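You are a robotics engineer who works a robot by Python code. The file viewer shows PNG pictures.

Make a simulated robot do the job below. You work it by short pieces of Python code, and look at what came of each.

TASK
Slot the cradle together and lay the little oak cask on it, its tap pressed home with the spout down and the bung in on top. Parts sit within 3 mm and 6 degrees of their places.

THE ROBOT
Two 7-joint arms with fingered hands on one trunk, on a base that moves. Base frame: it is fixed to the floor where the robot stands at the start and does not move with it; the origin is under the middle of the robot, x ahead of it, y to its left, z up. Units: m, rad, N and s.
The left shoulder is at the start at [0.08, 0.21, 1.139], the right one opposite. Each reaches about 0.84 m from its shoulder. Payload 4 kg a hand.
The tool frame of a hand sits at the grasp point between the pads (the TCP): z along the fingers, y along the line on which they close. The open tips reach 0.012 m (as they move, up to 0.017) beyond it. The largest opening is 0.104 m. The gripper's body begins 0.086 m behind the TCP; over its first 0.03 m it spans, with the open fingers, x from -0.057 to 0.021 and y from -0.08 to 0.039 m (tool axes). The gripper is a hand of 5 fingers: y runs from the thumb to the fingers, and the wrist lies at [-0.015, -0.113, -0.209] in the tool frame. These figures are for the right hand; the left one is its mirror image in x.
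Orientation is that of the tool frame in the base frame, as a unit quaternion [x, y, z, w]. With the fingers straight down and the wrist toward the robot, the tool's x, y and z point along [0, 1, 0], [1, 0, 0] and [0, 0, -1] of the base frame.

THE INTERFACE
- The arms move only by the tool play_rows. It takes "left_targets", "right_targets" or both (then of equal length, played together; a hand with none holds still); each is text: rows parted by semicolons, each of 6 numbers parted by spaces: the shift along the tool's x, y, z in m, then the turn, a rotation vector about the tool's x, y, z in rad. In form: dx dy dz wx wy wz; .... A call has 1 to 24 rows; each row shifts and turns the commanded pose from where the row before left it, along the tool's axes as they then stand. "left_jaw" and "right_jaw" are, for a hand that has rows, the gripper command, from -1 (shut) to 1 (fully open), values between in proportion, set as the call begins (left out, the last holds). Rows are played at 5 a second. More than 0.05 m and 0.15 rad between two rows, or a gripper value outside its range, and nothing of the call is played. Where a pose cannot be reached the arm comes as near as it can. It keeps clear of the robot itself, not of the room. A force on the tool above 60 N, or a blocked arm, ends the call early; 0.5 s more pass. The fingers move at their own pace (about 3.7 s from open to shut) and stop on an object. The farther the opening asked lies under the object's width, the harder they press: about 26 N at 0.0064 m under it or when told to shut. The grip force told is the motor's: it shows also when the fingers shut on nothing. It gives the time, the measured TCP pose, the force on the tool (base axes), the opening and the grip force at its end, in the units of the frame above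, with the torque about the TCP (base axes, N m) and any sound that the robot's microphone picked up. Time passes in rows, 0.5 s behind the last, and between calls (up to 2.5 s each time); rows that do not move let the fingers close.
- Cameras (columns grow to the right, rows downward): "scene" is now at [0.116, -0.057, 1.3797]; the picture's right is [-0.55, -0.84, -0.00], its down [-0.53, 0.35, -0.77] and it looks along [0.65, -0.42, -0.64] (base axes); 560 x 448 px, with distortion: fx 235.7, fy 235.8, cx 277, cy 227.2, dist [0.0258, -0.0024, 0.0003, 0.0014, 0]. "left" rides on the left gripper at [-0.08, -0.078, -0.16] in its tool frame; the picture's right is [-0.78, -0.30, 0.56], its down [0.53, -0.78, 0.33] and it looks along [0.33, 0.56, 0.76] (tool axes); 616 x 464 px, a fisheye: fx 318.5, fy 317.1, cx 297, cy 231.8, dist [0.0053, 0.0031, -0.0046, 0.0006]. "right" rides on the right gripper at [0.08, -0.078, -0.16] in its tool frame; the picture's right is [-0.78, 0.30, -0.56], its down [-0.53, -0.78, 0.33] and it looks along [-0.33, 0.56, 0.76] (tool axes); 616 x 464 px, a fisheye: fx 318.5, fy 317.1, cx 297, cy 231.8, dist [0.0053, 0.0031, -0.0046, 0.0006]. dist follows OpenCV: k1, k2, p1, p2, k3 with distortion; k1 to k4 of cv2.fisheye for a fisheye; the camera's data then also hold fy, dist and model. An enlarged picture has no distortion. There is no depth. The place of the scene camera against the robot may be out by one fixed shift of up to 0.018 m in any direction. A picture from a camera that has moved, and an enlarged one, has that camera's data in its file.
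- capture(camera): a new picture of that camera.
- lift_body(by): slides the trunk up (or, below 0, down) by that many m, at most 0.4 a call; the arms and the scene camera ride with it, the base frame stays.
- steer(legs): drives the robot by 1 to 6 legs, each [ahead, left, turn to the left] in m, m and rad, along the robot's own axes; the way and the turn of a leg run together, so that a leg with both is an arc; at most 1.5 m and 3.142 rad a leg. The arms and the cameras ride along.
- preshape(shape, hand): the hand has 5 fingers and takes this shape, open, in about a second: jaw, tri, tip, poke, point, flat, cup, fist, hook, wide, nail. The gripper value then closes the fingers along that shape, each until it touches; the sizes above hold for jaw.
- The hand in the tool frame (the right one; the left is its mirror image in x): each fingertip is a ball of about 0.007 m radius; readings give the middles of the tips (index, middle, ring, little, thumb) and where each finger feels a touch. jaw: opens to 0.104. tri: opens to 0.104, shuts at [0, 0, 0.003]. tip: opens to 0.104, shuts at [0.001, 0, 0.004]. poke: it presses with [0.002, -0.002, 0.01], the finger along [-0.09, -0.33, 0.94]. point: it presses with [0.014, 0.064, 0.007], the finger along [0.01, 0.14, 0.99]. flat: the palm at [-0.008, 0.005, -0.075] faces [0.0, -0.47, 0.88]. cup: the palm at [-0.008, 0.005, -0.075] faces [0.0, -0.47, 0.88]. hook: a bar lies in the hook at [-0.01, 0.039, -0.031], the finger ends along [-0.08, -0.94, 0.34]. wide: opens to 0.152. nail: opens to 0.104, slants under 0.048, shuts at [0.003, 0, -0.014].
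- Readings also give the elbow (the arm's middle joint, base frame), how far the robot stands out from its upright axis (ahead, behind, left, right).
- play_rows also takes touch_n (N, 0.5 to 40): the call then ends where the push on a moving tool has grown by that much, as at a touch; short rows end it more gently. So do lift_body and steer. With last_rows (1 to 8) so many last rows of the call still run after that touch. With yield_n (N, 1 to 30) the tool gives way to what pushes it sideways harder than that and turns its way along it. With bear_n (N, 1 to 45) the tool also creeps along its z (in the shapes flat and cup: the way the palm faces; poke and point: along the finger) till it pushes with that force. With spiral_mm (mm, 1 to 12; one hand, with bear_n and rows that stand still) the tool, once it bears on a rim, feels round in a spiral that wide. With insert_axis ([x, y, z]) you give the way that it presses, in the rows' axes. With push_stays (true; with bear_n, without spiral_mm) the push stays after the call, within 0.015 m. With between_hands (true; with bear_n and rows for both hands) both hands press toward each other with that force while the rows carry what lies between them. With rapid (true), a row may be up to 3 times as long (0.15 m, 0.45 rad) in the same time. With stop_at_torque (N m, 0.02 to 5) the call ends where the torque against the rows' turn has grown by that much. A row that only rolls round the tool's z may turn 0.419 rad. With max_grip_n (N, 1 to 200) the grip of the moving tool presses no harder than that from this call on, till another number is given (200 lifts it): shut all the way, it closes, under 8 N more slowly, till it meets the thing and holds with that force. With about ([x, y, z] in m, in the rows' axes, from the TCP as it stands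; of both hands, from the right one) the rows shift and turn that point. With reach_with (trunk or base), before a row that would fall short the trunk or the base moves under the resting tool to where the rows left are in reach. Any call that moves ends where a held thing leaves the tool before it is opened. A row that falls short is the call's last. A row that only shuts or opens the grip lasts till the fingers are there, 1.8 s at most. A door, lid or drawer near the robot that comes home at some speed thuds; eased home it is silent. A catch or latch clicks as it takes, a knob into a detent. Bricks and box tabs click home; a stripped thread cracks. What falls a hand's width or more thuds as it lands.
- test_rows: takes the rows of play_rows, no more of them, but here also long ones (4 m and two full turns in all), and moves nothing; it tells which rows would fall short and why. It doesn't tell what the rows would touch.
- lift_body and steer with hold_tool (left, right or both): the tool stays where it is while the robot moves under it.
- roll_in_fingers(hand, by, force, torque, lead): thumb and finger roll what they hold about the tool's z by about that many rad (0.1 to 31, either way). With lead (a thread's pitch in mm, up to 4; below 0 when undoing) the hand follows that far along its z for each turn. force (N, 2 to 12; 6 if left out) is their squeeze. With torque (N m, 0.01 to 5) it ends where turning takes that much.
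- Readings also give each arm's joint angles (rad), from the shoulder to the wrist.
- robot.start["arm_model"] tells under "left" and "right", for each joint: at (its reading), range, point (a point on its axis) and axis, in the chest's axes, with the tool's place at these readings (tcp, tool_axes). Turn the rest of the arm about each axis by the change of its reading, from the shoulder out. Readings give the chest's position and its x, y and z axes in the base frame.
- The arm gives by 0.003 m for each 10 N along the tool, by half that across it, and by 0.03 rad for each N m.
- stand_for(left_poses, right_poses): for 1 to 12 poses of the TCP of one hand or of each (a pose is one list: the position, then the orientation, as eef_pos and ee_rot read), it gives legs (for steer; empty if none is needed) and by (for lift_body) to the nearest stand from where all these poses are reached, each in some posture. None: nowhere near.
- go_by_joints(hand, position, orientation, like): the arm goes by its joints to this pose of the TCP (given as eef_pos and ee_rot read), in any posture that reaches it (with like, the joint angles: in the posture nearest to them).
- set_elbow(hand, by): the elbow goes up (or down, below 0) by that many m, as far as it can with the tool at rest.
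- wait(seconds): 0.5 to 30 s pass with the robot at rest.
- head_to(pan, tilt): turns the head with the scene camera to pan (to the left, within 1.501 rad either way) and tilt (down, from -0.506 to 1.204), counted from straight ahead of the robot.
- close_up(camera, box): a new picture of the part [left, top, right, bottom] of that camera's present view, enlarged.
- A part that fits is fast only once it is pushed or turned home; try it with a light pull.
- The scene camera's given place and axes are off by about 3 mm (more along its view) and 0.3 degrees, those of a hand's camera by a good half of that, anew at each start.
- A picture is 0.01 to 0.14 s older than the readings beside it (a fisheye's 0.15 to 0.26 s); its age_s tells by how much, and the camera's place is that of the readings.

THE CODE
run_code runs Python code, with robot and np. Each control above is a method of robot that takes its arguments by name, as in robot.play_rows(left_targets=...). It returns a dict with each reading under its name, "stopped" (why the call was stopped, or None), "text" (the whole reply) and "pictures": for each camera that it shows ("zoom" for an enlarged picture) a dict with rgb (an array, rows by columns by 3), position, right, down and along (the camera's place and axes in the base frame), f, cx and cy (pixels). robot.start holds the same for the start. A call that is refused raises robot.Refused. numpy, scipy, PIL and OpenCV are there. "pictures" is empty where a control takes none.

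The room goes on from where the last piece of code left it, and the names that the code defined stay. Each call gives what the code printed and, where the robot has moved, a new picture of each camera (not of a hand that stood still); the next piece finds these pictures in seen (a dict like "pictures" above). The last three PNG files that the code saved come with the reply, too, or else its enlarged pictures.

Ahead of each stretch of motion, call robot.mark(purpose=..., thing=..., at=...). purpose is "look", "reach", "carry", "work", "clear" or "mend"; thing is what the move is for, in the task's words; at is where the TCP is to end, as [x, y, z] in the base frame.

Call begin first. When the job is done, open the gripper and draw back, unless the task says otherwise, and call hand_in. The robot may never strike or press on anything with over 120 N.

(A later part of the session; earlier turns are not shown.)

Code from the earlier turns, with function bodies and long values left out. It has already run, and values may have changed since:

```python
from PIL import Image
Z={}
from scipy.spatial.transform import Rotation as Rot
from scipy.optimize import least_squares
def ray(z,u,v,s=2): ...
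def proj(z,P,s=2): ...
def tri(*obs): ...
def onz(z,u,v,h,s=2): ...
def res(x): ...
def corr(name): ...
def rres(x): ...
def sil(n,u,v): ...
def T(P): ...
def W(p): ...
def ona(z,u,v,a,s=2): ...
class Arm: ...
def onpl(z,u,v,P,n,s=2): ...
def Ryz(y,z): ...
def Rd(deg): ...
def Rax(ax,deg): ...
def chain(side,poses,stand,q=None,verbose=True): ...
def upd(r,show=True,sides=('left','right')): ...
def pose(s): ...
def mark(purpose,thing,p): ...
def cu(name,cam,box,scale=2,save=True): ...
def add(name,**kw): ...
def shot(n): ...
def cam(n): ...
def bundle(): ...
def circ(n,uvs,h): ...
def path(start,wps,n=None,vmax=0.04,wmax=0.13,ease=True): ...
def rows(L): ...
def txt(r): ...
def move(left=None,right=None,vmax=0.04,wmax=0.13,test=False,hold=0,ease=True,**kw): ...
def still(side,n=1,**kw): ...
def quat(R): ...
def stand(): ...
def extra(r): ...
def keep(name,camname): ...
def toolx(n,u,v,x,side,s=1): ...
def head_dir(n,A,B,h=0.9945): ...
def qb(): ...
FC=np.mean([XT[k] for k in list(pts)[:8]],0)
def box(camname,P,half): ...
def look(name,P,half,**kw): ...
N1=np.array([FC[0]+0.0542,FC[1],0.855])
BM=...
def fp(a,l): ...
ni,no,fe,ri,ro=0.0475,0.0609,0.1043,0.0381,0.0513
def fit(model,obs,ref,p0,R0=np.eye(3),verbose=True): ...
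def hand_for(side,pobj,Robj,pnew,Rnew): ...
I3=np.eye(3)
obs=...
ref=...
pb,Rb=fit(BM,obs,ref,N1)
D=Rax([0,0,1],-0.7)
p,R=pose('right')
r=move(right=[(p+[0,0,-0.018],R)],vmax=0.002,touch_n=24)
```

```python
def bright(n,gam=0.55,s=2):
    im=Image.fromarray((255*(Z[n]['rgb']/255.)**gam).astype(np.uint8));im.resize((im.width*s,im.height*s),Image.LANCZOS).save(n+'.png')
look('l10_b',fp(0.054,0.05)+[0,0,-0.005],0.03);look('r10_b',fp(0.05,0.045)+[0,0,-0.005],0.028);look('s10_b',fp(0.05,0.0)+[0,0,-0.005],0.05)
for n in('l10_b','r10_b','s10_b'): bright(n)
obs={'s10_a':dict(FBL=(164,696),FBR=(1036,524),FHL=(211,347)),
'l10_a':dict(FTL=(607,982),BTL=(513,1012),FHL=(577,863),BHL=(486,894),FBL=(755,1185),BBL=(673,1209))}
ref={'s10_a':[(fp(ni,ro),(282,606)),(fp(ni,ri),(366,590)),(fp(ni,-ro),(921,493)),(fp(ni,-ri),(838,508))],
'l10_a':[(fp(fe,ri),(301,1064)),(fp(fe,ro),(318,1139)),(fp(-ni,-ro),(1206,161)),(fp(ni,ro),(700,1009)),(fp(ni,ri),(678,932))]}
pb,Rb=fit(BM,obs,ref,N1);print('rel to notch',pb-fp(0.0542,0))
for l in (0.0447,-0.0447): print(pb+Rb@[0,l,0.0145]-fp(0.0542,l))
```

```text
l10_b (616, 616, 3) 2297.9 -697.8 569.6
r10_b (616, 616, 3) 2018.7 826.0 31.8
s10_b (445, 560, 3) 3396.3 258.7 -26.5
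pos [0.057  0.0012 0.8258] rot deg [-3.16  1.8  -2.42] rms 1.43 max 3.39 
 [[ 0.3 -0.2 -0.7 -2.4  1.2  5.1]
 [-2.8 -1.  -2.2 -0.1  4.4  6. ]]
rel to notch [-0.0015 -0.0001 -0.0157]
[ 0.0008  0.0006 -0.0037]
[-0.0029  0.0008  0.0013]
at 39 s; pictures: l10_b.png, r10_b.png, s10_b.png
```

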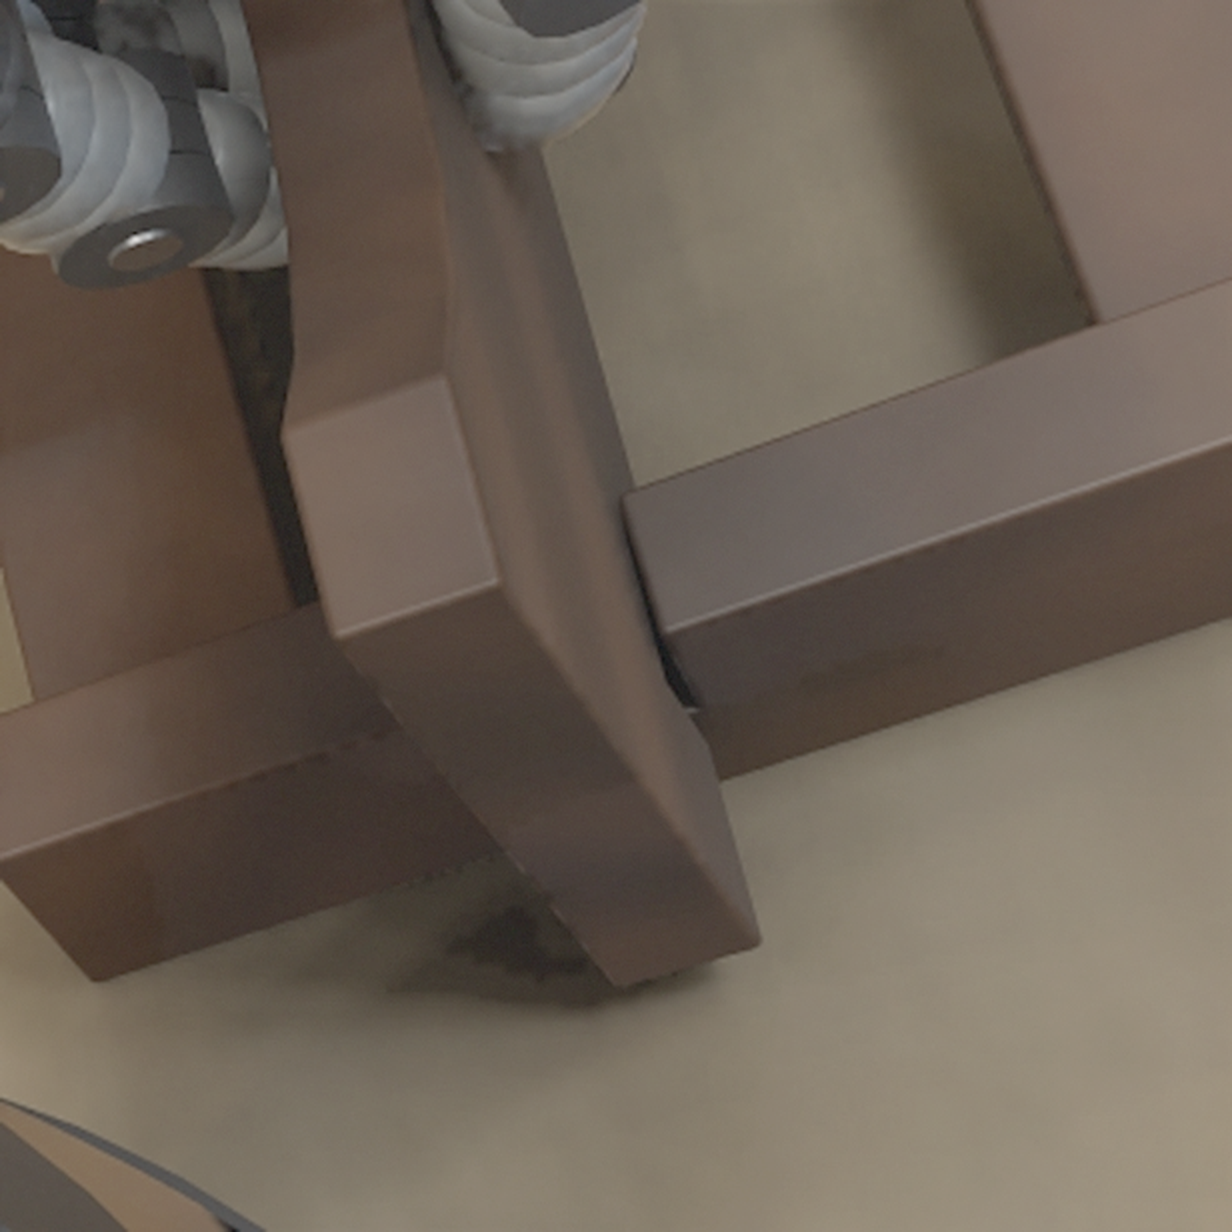

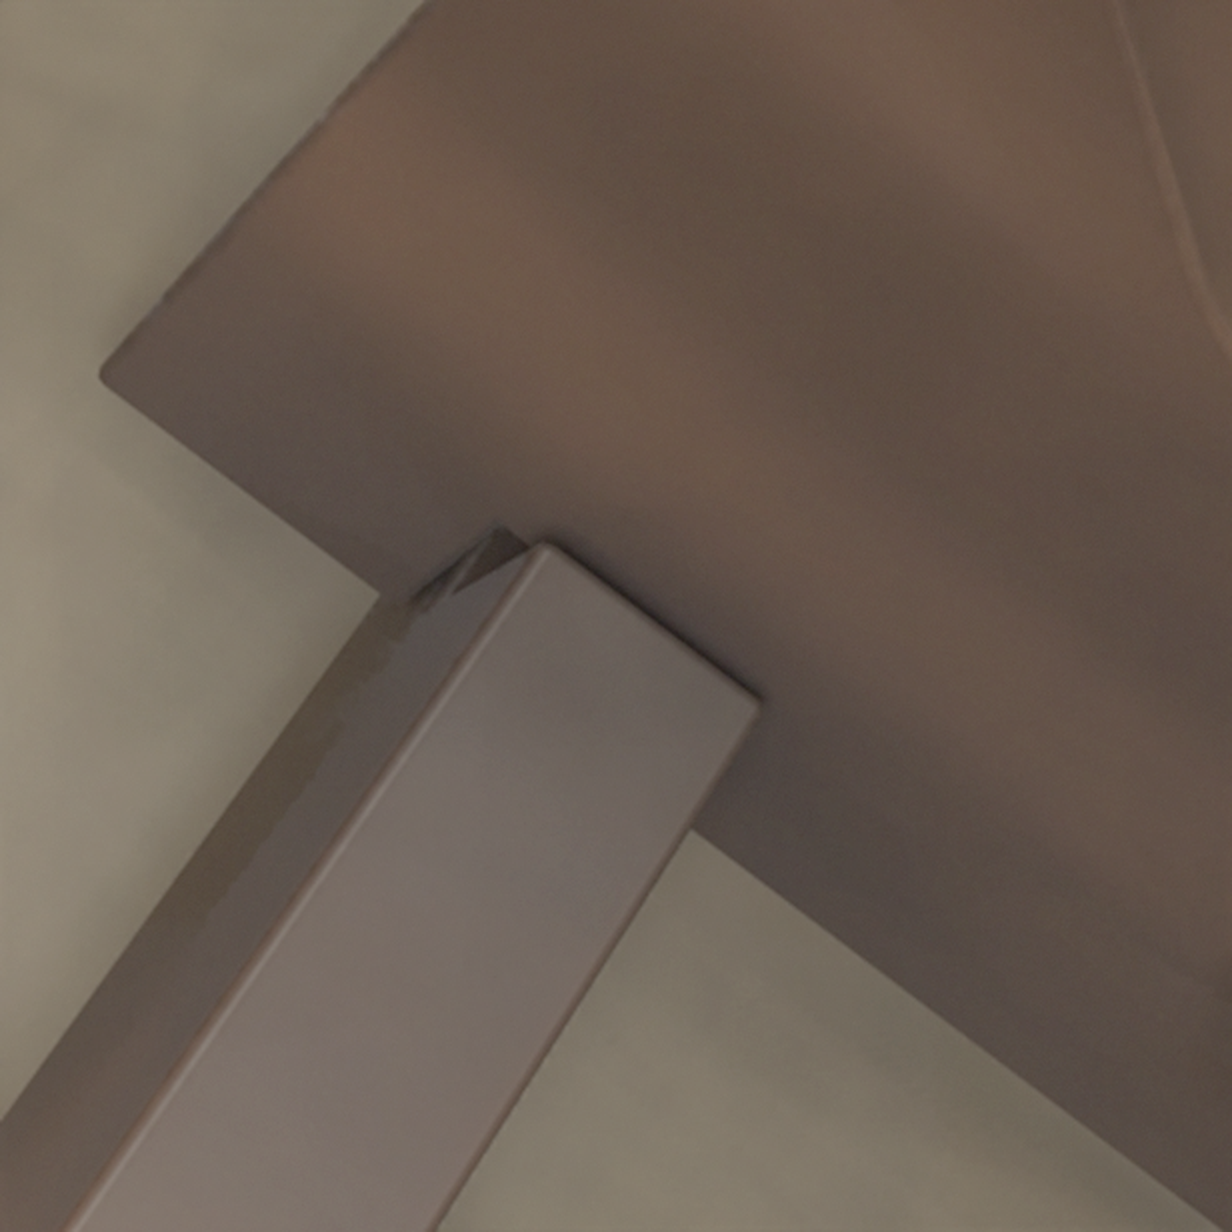

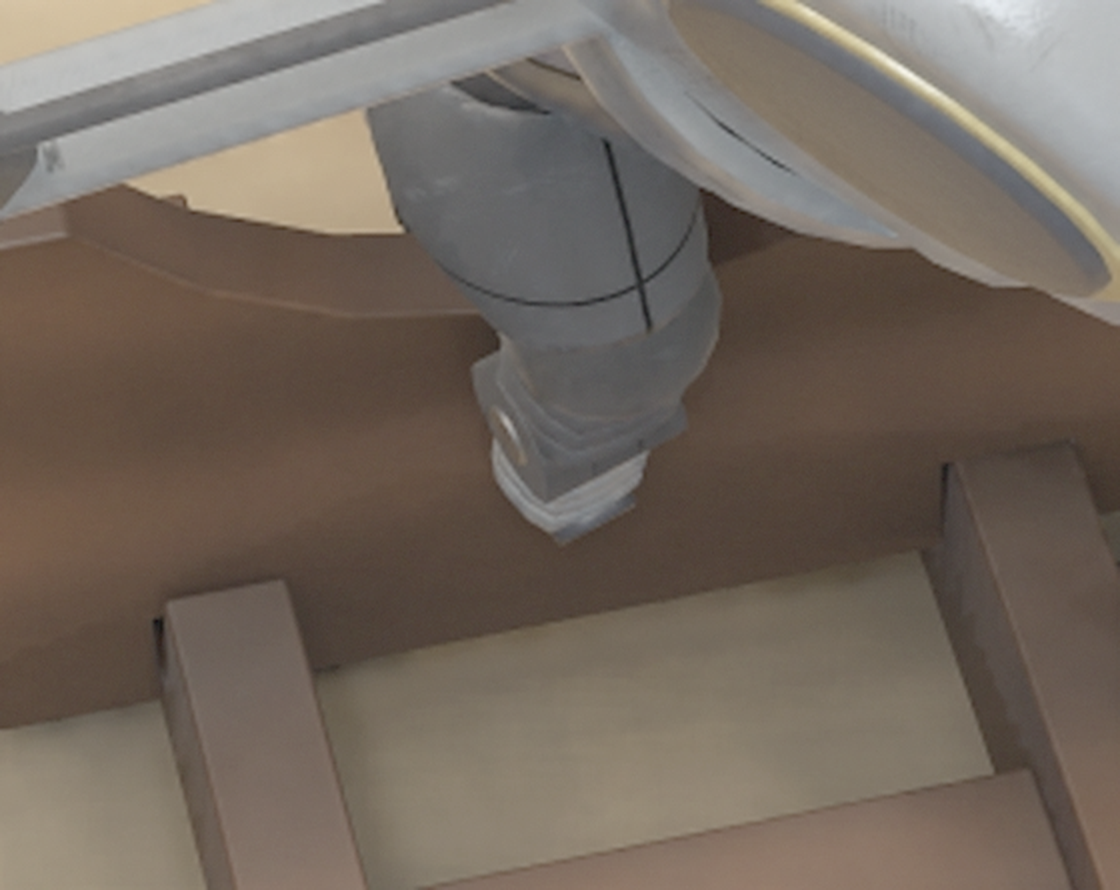

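```python
p,R=pose('right');D=Rax([0,0,1],1.0)
mark('mend','the first cradle board',p+[0.001,0,0.002])
r=move(right=[(p+[0,0,0.011],R),(p+[0.0007,0,0.0135],Rax([1,0,0],1.5)@D@R)],vmax=0.005,wmax=0.02,ease=False,hold=1);extra(r)
look('s11_a',N1+[0,0,-0.01],0.07);look('l11_a',N1+[0,0,0.0],0.08);look('r11_a',N1+[0,0.01,0],0.08)
for n in('s11_a','l11_a','r11_a'): bright(n,0.7)
```

```text
t 40.9 stopped: None
  right p [0.0609 0.0081 0.8646] y [0.994 0.112 0.001] z [ 0.003 -0.018 -1.   ] F [-0.  -0.5 -3. ] Tq [-0.03  0.05 -0.01] w 0.0039 gf 25.6
left_shape: wide
left_fingertips: [[-0.0064, 0.0754, -0.0084], [0.0109, 0.0785, -0.0081], [0.0288, 0.0775, -0.012], [0.0447, 0.0738, -0.033], [-0.001, -0.0778, -0.0104]]
left_joint angles: [0.129, 1.295, -0.579, 0.831, 1.131, -1.59, -0.86]
right_shape: jaw
right_fingertips: [[0.0015, 0.0098, 0.0039], [-0.0113, 0.0075, 0.0042], [-0.0278, 0.0039, 0.0], [-0.0419, 0.0042, -0.0134], [0.0021, -0.0119, 0.0032]]
right_touch: [[0.0023, 0.0056, 0.0033], [-0.0089, 0.0029, 0.0027], [-0.0269, -0.0013, 0.0001], -, [0.0006, -0.0073, 0.0033]]
right_joint angles: [0.675, 0.812, -1.316, 1.557, 0.408, -1.216, 0.628]
right joints allow a turn about the tool's z of: [1.92, -2.269]
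s11_a (445, 560, 3) 2391.6 270.2 72.7
l11_a (616, 616, 3) 1298.3 -231.1 641.0
r11_a (616, 616, 3) 632.2 358.5 146.0
at 41 s; pictures: scene, s11_a.png, l11_a.png, r11_a.png
```

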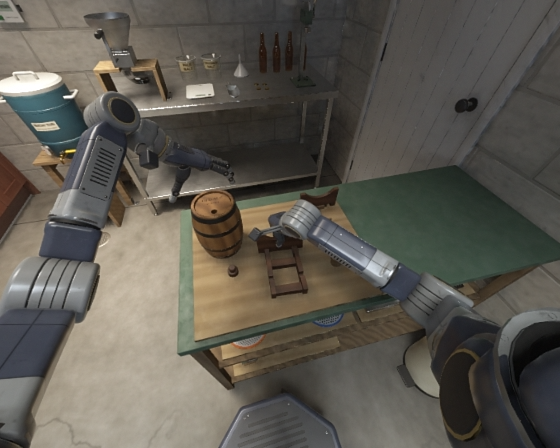

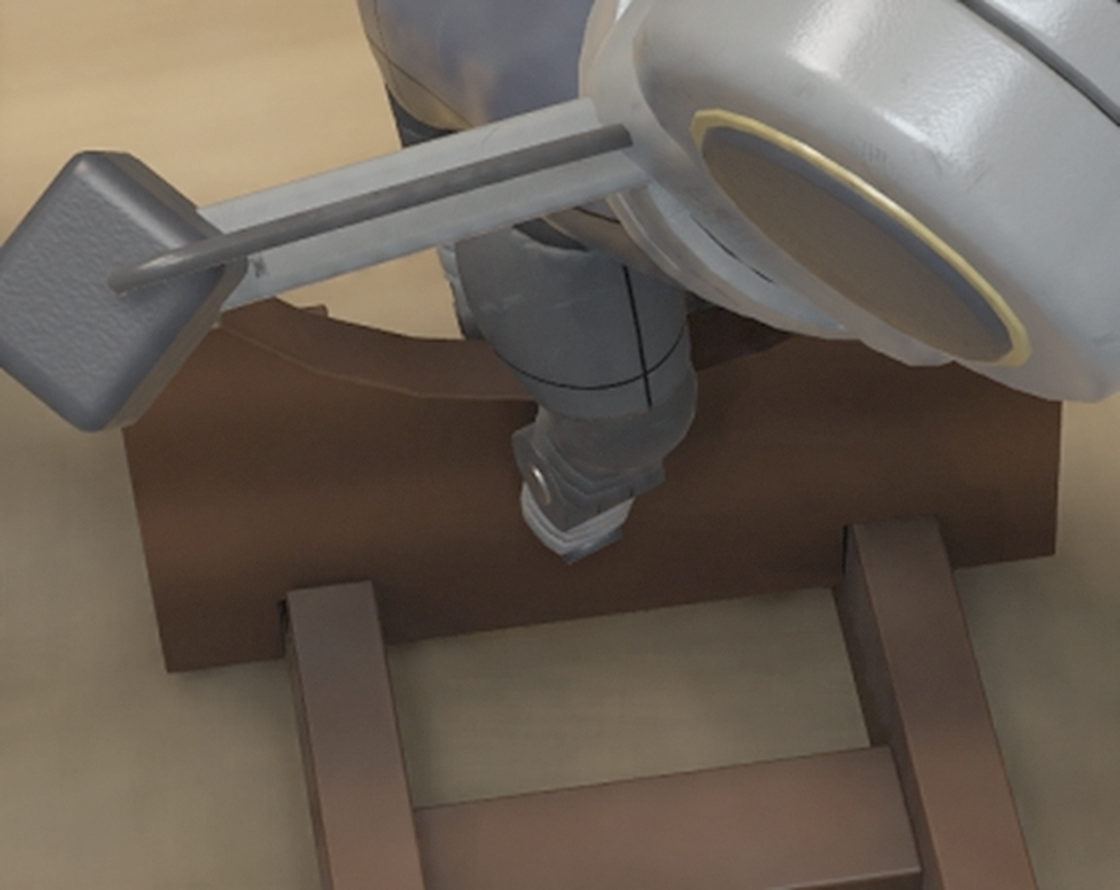

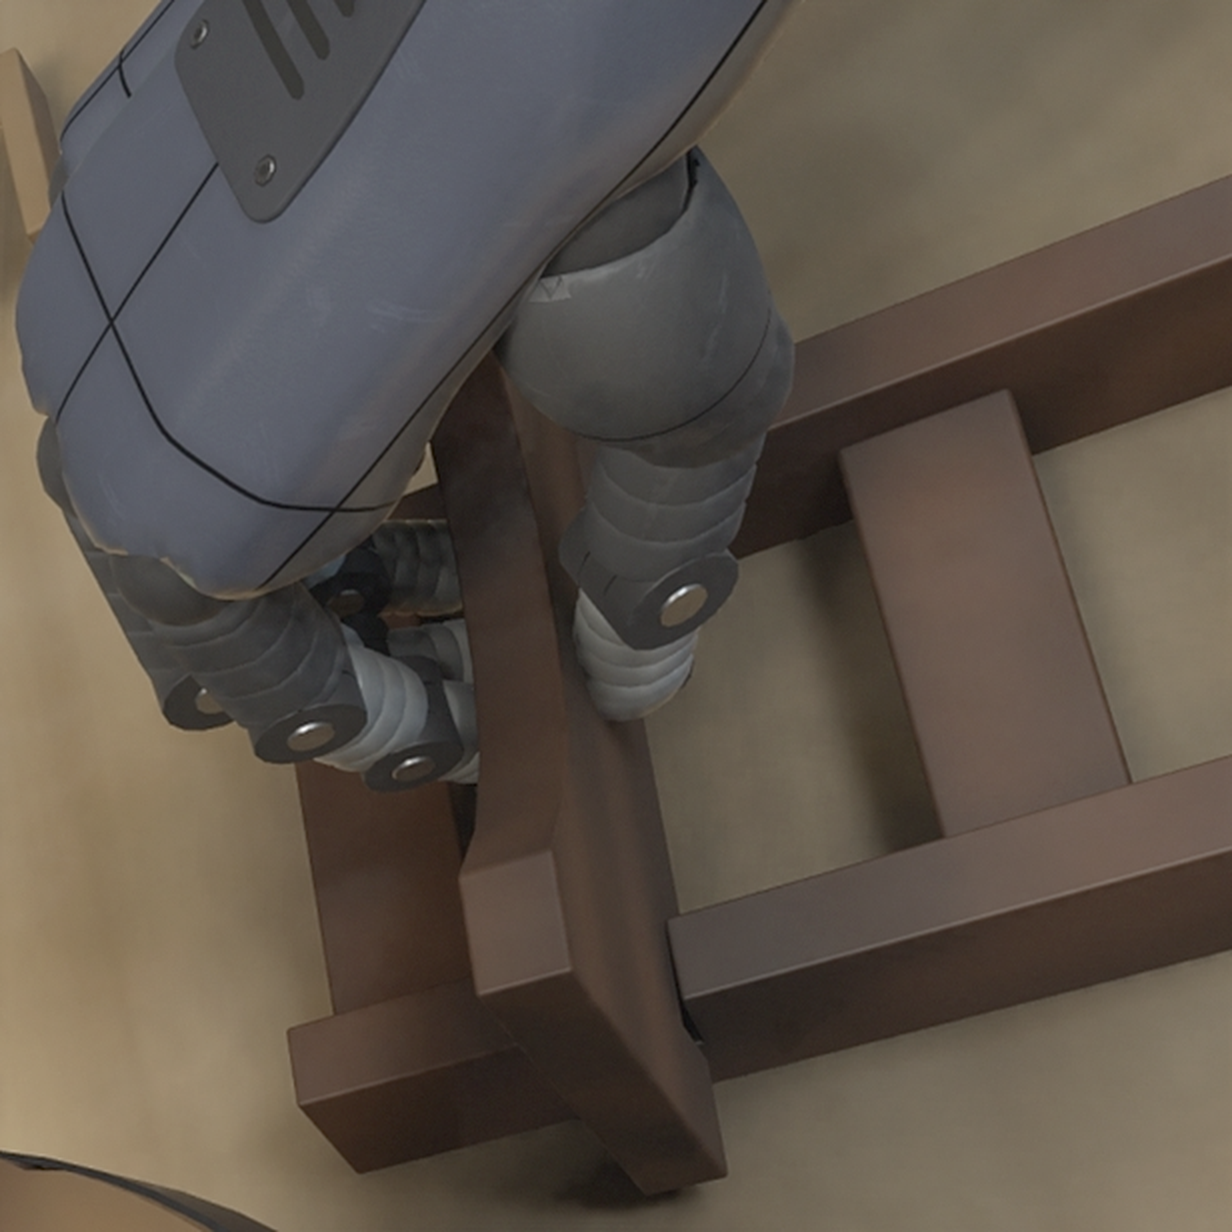

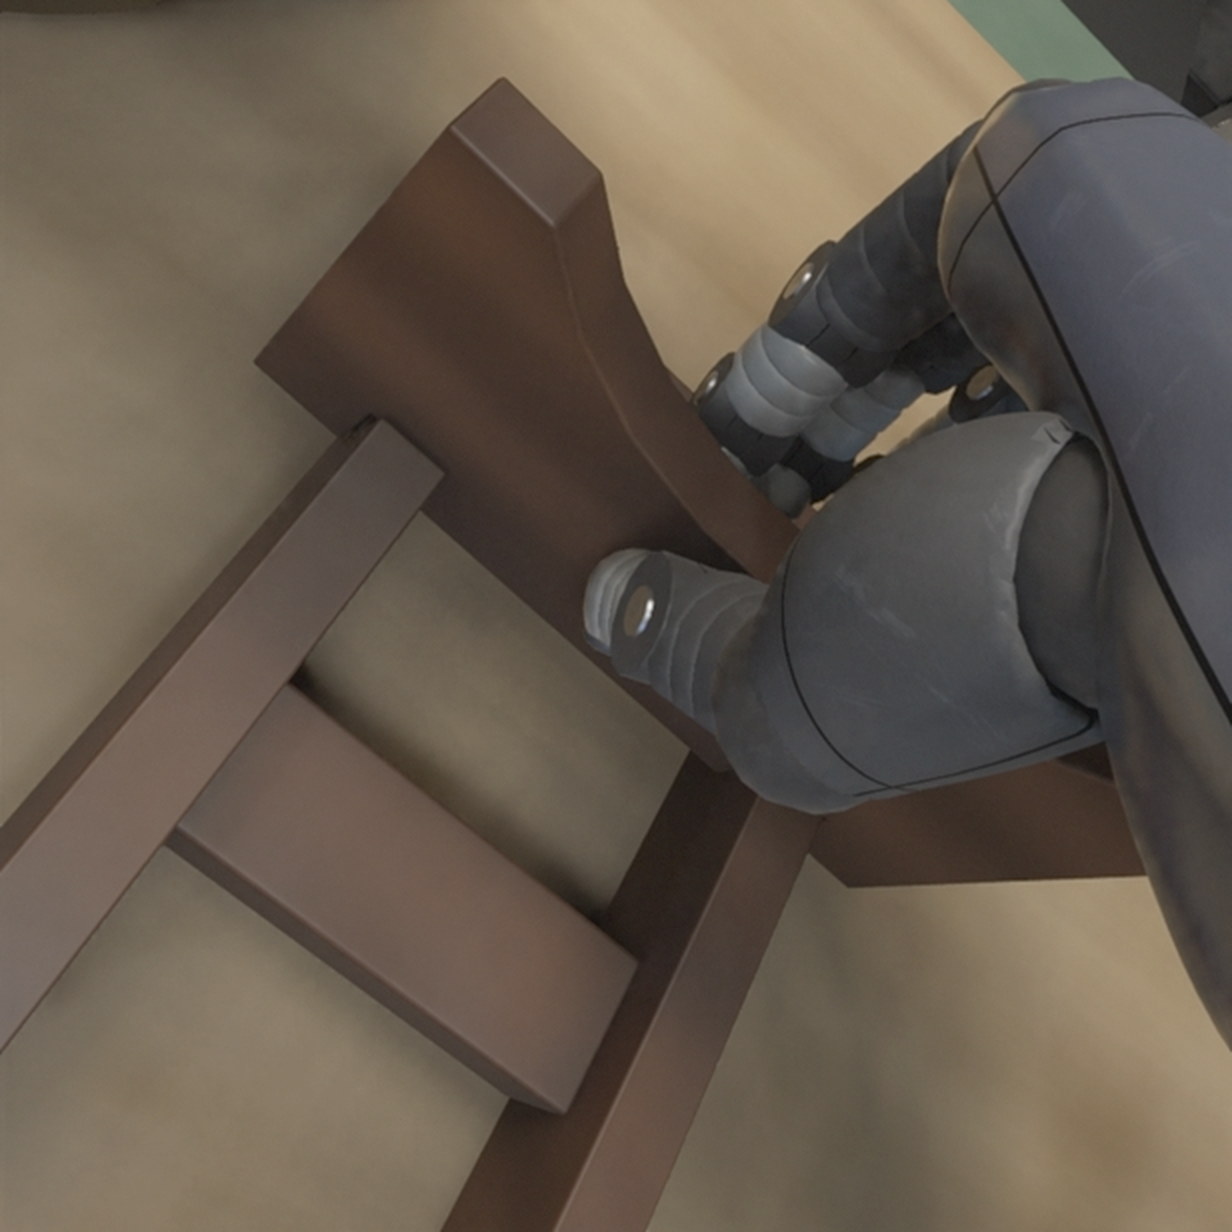

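```python
look('s11_b',fp(0,0),0.11);look('l11_b',fp(0.0,0),0.12);look('r11_b',fp(0.0,0.0),0.11)
for n in('s11_b','l11_b','r11_b'): bright(n,0.7)
```

```text
s11_b (445, 560, 3) 1460.9 243.1 38.4
l11_b (616, 616, 3) 715.1 -155.1 561.7
r11_b (616, 616, 3) 377.4 428.8 109.9
at 41 s; pictures: s11_b.png, l11_b.png, r11_b.png
```

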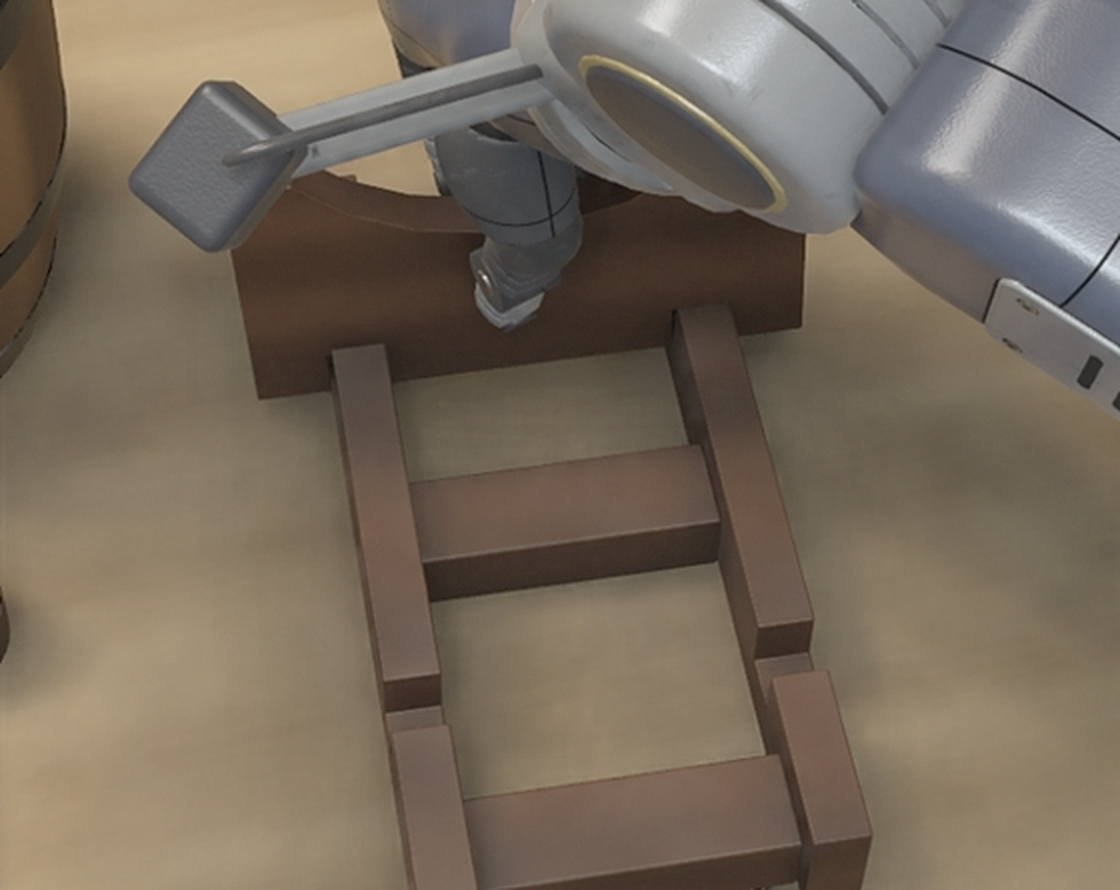

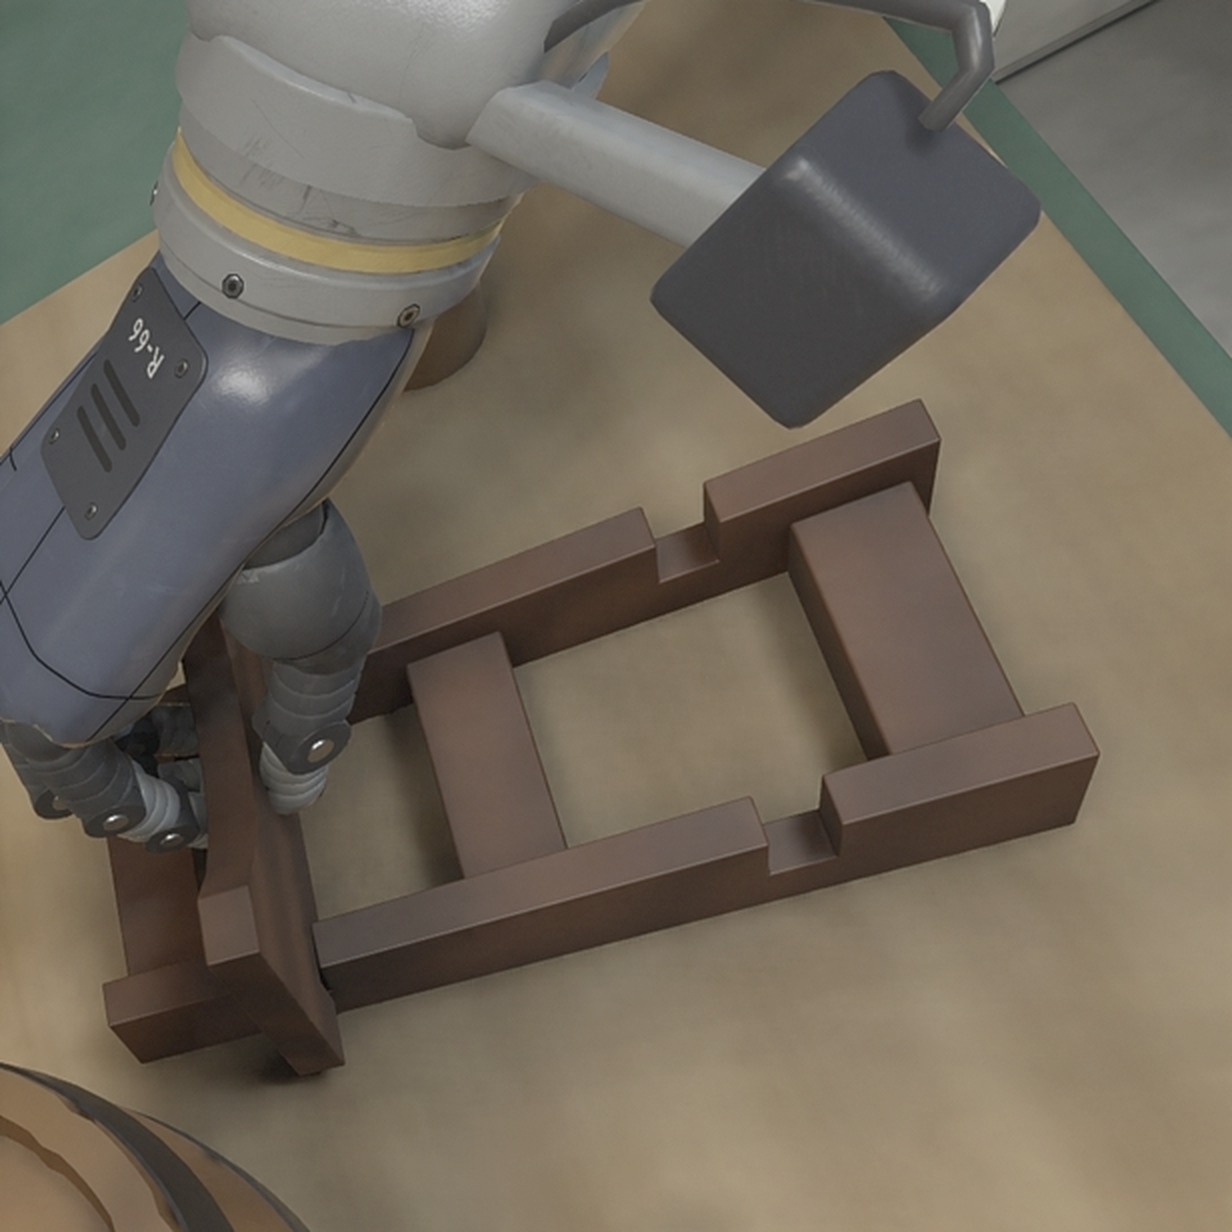

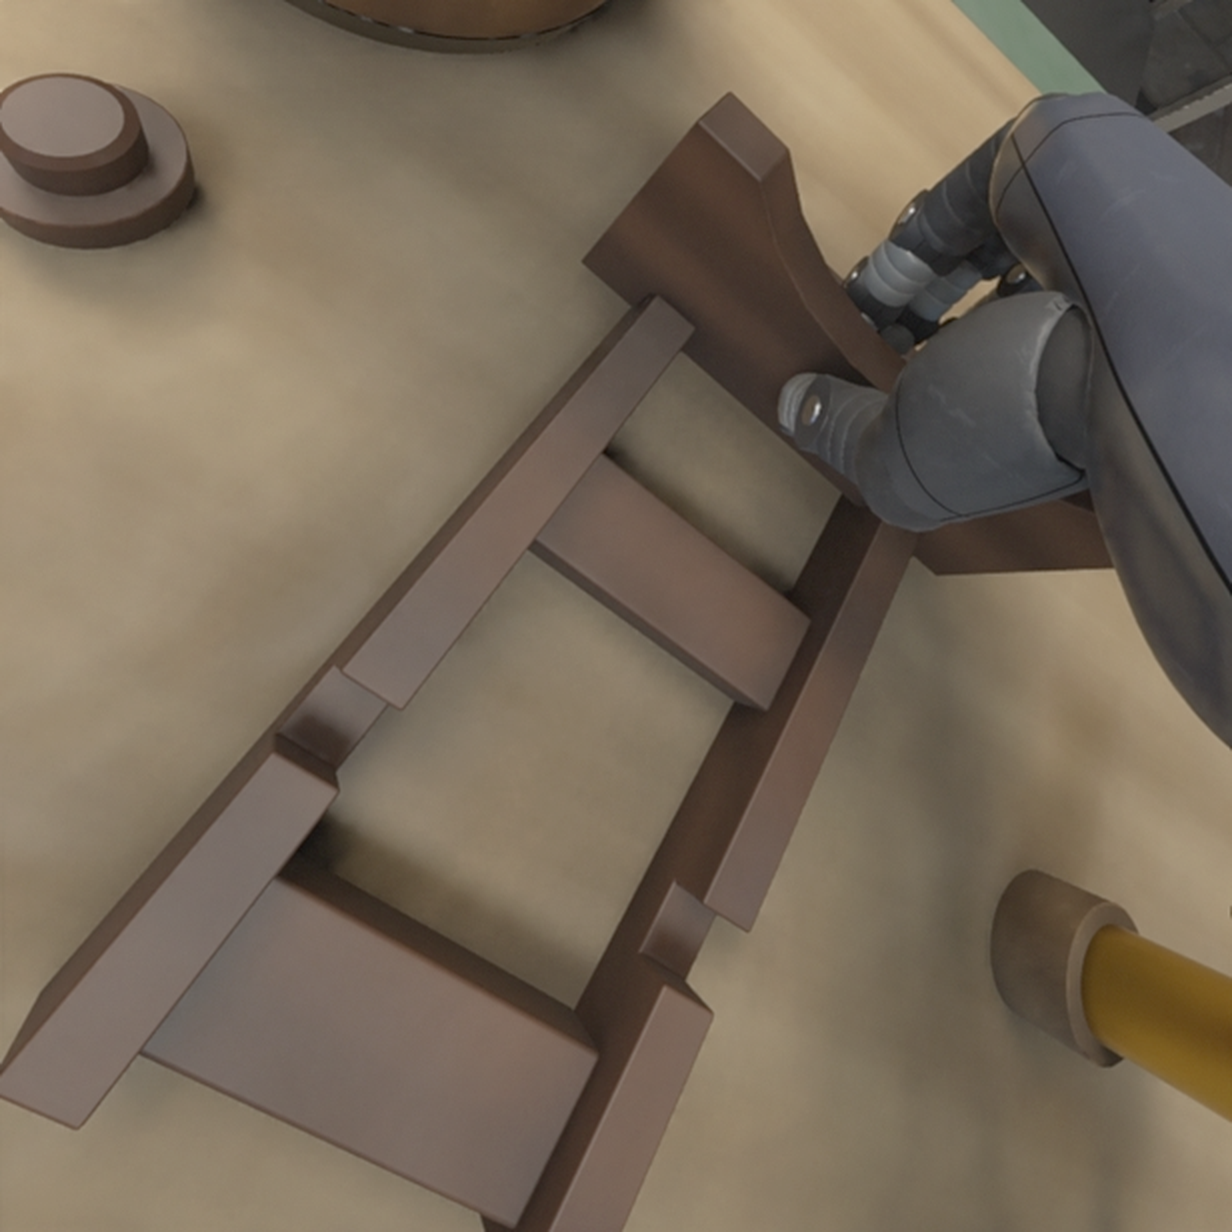

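```python
def fit2(objs,ref={},verbose=True):
    # objs: list of (p0,R0,{img:[(modelpoint,uv)]})
    names=sorted({n for o in objs for n in o[2]}|set(ref));shots=sorted({shot(n) for n in names});m=6*len(objs)
    def f(x):
        out=[];cs={}
        for n in names:
            z=cam(n);i=shots.index(shot(n));e=x[m+6*i:m+6+6*i];z['position']=z['position']+e[:3];Q=Rot.from_rotvec(e[3:])
            for a in('right','down','along'): z[a]=Q.apply(z[a])
            cs[n]=z
        for j,(p0,R0,ob) in enumerate(objs):
            R=Rot.from_rotvec(x[6*j+3:6*j+6]).as_matrix()@R0
            for n,l in ob.items():
                for P,uv in l: out+=list((proj(cs[n],W(p0+x[6*j:6*j+3]+R@np.array(P)))[0]-uv)/2)
        for n,l in ref.items():
            for P,uv in l: out+=list((proj(cs[n],W(P))[0]-uv)/2)
        fit2.cs=cs
        return np.r_[out,x[m:]/np.array(([.001]*3+[.002]*3)*len(shots))]
    s=least_squares(f,np.zeros(m+6*len(shots)),x_scale=0.001);f(s.x)
    res=[(o[0]+s.x[6*j:6*j+3],Rot.from_rotvec(s.x[6*j+3:6*j+6]).as_matrix()@o[1]) for j,o in enumerate(objs)]
    if verbose:
        for j,(p,R) in enumerate(res): print('obj',j,p,np.degrees(s.x[6*j+3:6*j+6]).round(2))
        print('rms',np.sqrt(np.mean(s.fun**2)).round(2),'max',np.abs(s.fun).max().round(2),dict(zip(shots,(s.x[m:].reshape(-1,6)*1000).round(1))))
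    return res
def Bo(**kw): return [(BM[k],v) for k,v in kw.items()]
def Fo(*l): return [((a,b,0),(u,v)) for a,b,u,v in l]
fo={'s11_b':Fo((ni,ro,332,350),(ni,ri,384,344),(-ni,ro,385,681),(-ni,ri,440,674),(-ni,-ri,757,628),(-ni,-ro,812,621),(-no,ro,392,733),(-no,ri,448,725),(-no,-ri,772,678),(-no,-ro,828,670),(-fe,-ri,814,843),(-fe,-ro,873,835)),
'l11_b':Fo((fe,ri,103,985),(fe,ro,109,1024),(ni,ri,313,923),(ni,ro,322,965),(-ni,ri,751,797),(-ni,ro,768,845),(-no,ri,821,776),(-no,ro,841,824),(-fe,ri,1075,702),(-fe,ro,1100,753),(-fe,-ri,941,439),(-fe,-ro,920,398),(-no,-ro,703,483),(-no,-ri,718,521),(-ni,-ro,640,507),(-ni,-ri,655,545)),
'r11_b':Fo((ni,ro,658,294),(ni,ri,696,327),(-ni,ro,342,671),(-ni,ri,400,710),(-no,ro,275,752),(-no,ri,339,790),(-fe,ri,77,1129),(-ni,-ri,704,903),(-ni,-ro,749,932),(-no,-ri,666,985),(-no,-ro,713,1014))}
bo={'s11_a':Bo(FBL=(167,673),FBR=(1055,554)),'l11_a':Bo(FTL=(570,971),BTL=(477,995),FHL=(551,849),BHL=(459,874),FBL=(728,1174),BBL=(646,1195)),
'r11_a':Bo(FBL=(253,362),FTL=(448,126),BTL=(502,76),FHL=(554,228),BHL=(602,173),FBR=(850,888))}
(pf,Rf),(pb,Rb)=fit2([(FC,I3,fo),(N1,I3,bo)])
def relrep(sgn=1):
    rp=Rf.T@(pb-pf);rR=Rf.T@Rb;print('rel',rp-[sgn*0.0542,0,0],np.degrees(Rot.from_matrix(rR).as_rotvec()))
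    for l in (0.0447,-0.0447): print(rp+rR@[0,l,0.0145]-[sgn*0.0542,l,0])
relrep()
```

```text
obj 0 [0.0045 0.0061 0.8428] [-0.27 -0.87 -4.67]
obj 1 [0.0575 0.0015 0.8264] [-2.57  1.88 -6.69]
rms 0.59 max 1.88 {'l11': array([-0.3,  0.3, -0.9,  0.9, -1.4, -1. ]), 'r11': array([-0.5, -0.7,  1.4,  0. ,  1.5,  1.7]), 's11': array([ 0.8,  0.3, -0.5,  0.7, -1. , -0.1])}
rel [-0.0013 -0.0002 -0.0172] [-2.4257  2.6512 -1.9915]
[ 0.0009  0.0003 -0.0047]
[-0.0021  0.0005 -0.0008]
at 41 s; pictures: none, as the robot has not moved
```

```python
p,R=pose('right');D=Rax([0,0,1],4.5)
mark('mend','the first cradle board',p+[0,0,-0.003])
r=move(right=[(p,D@R),(p+[0,0,-0.0045],D@R)],vmax=0.003,wmax=0.03,ease=False)
r=still('right',right_jaw=-0.35);extra(r)
look('s12_b',fp(0,0),0.11);look('l12_b',fp(0.0,0),0.12);look('r12_b',fp(0.0,0.0),0.11)
for n in('s12_b','l12_b','r12_b'): bright(n,0.7)
```

```text
t 42.3 stopped: None
  right p [0.0607 0.0109 0.863 ] y [ 0.983  0.186 -0.   ] z [ 0.003 -0.015 -1.   ] F [0.9 0.3 5.1] Tq [-0.04 -0.03 -0.01] w 0.004 gf 25.9
t 44.1 stopped: None
  right p [0.0612 0.0107 0.8626] y [ 0.983  0.186 -0.   ] z [ 0.003 -0.015 -1.   ] F [ 0.4  0.8 -0.2] Tq [ 0.    0.   -0.04] w 0.0338 gf 0.2
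left_mean force: [0.04, 0.06, 0.11]
left_shape: wide
left_fingertips: [[-0.0064, 0.0754, -0.0084], [0.0109, 0.0785, -0.0081], [0.0288, 0.0775, -0.012], [0.0447, 0.0738, -0.033], [-0.001, -0.0778, -0.0104]]
left_joint angles: [0.129, 1.295, -0.581, 0.829, 1.131, -1.59, -0.86]
right_mean force: [0.04, 0.1, 0.33]
right_shape: jaw
right_fingertips: [[0.005, 0.0237, 0.0039], [-0.0105, 0.0239, 0.0042], [-0.0269, 0.0234, -0.0003], [-0.0437, 0.0252, -0.0118], [-0.0006, -0.0251, 0.0029]]
right_joint angles: [0.698, 0.817, -1.321, 1.548, 0.468, -1.173, 0.532]
right joints allow a turn about the tool's z of: [2.094, -2.269]
s12_b (445, 560, 3) 1482.3 242.6 39.0
l12_b (616, 616, 3) 715.1 -155.1 561.7
r12_b (616, 616, 3) 362.7 442.9 113.3
at 44 s; pictures: scene, right, s12_b.png, l12_b.png, r12_b.png
```

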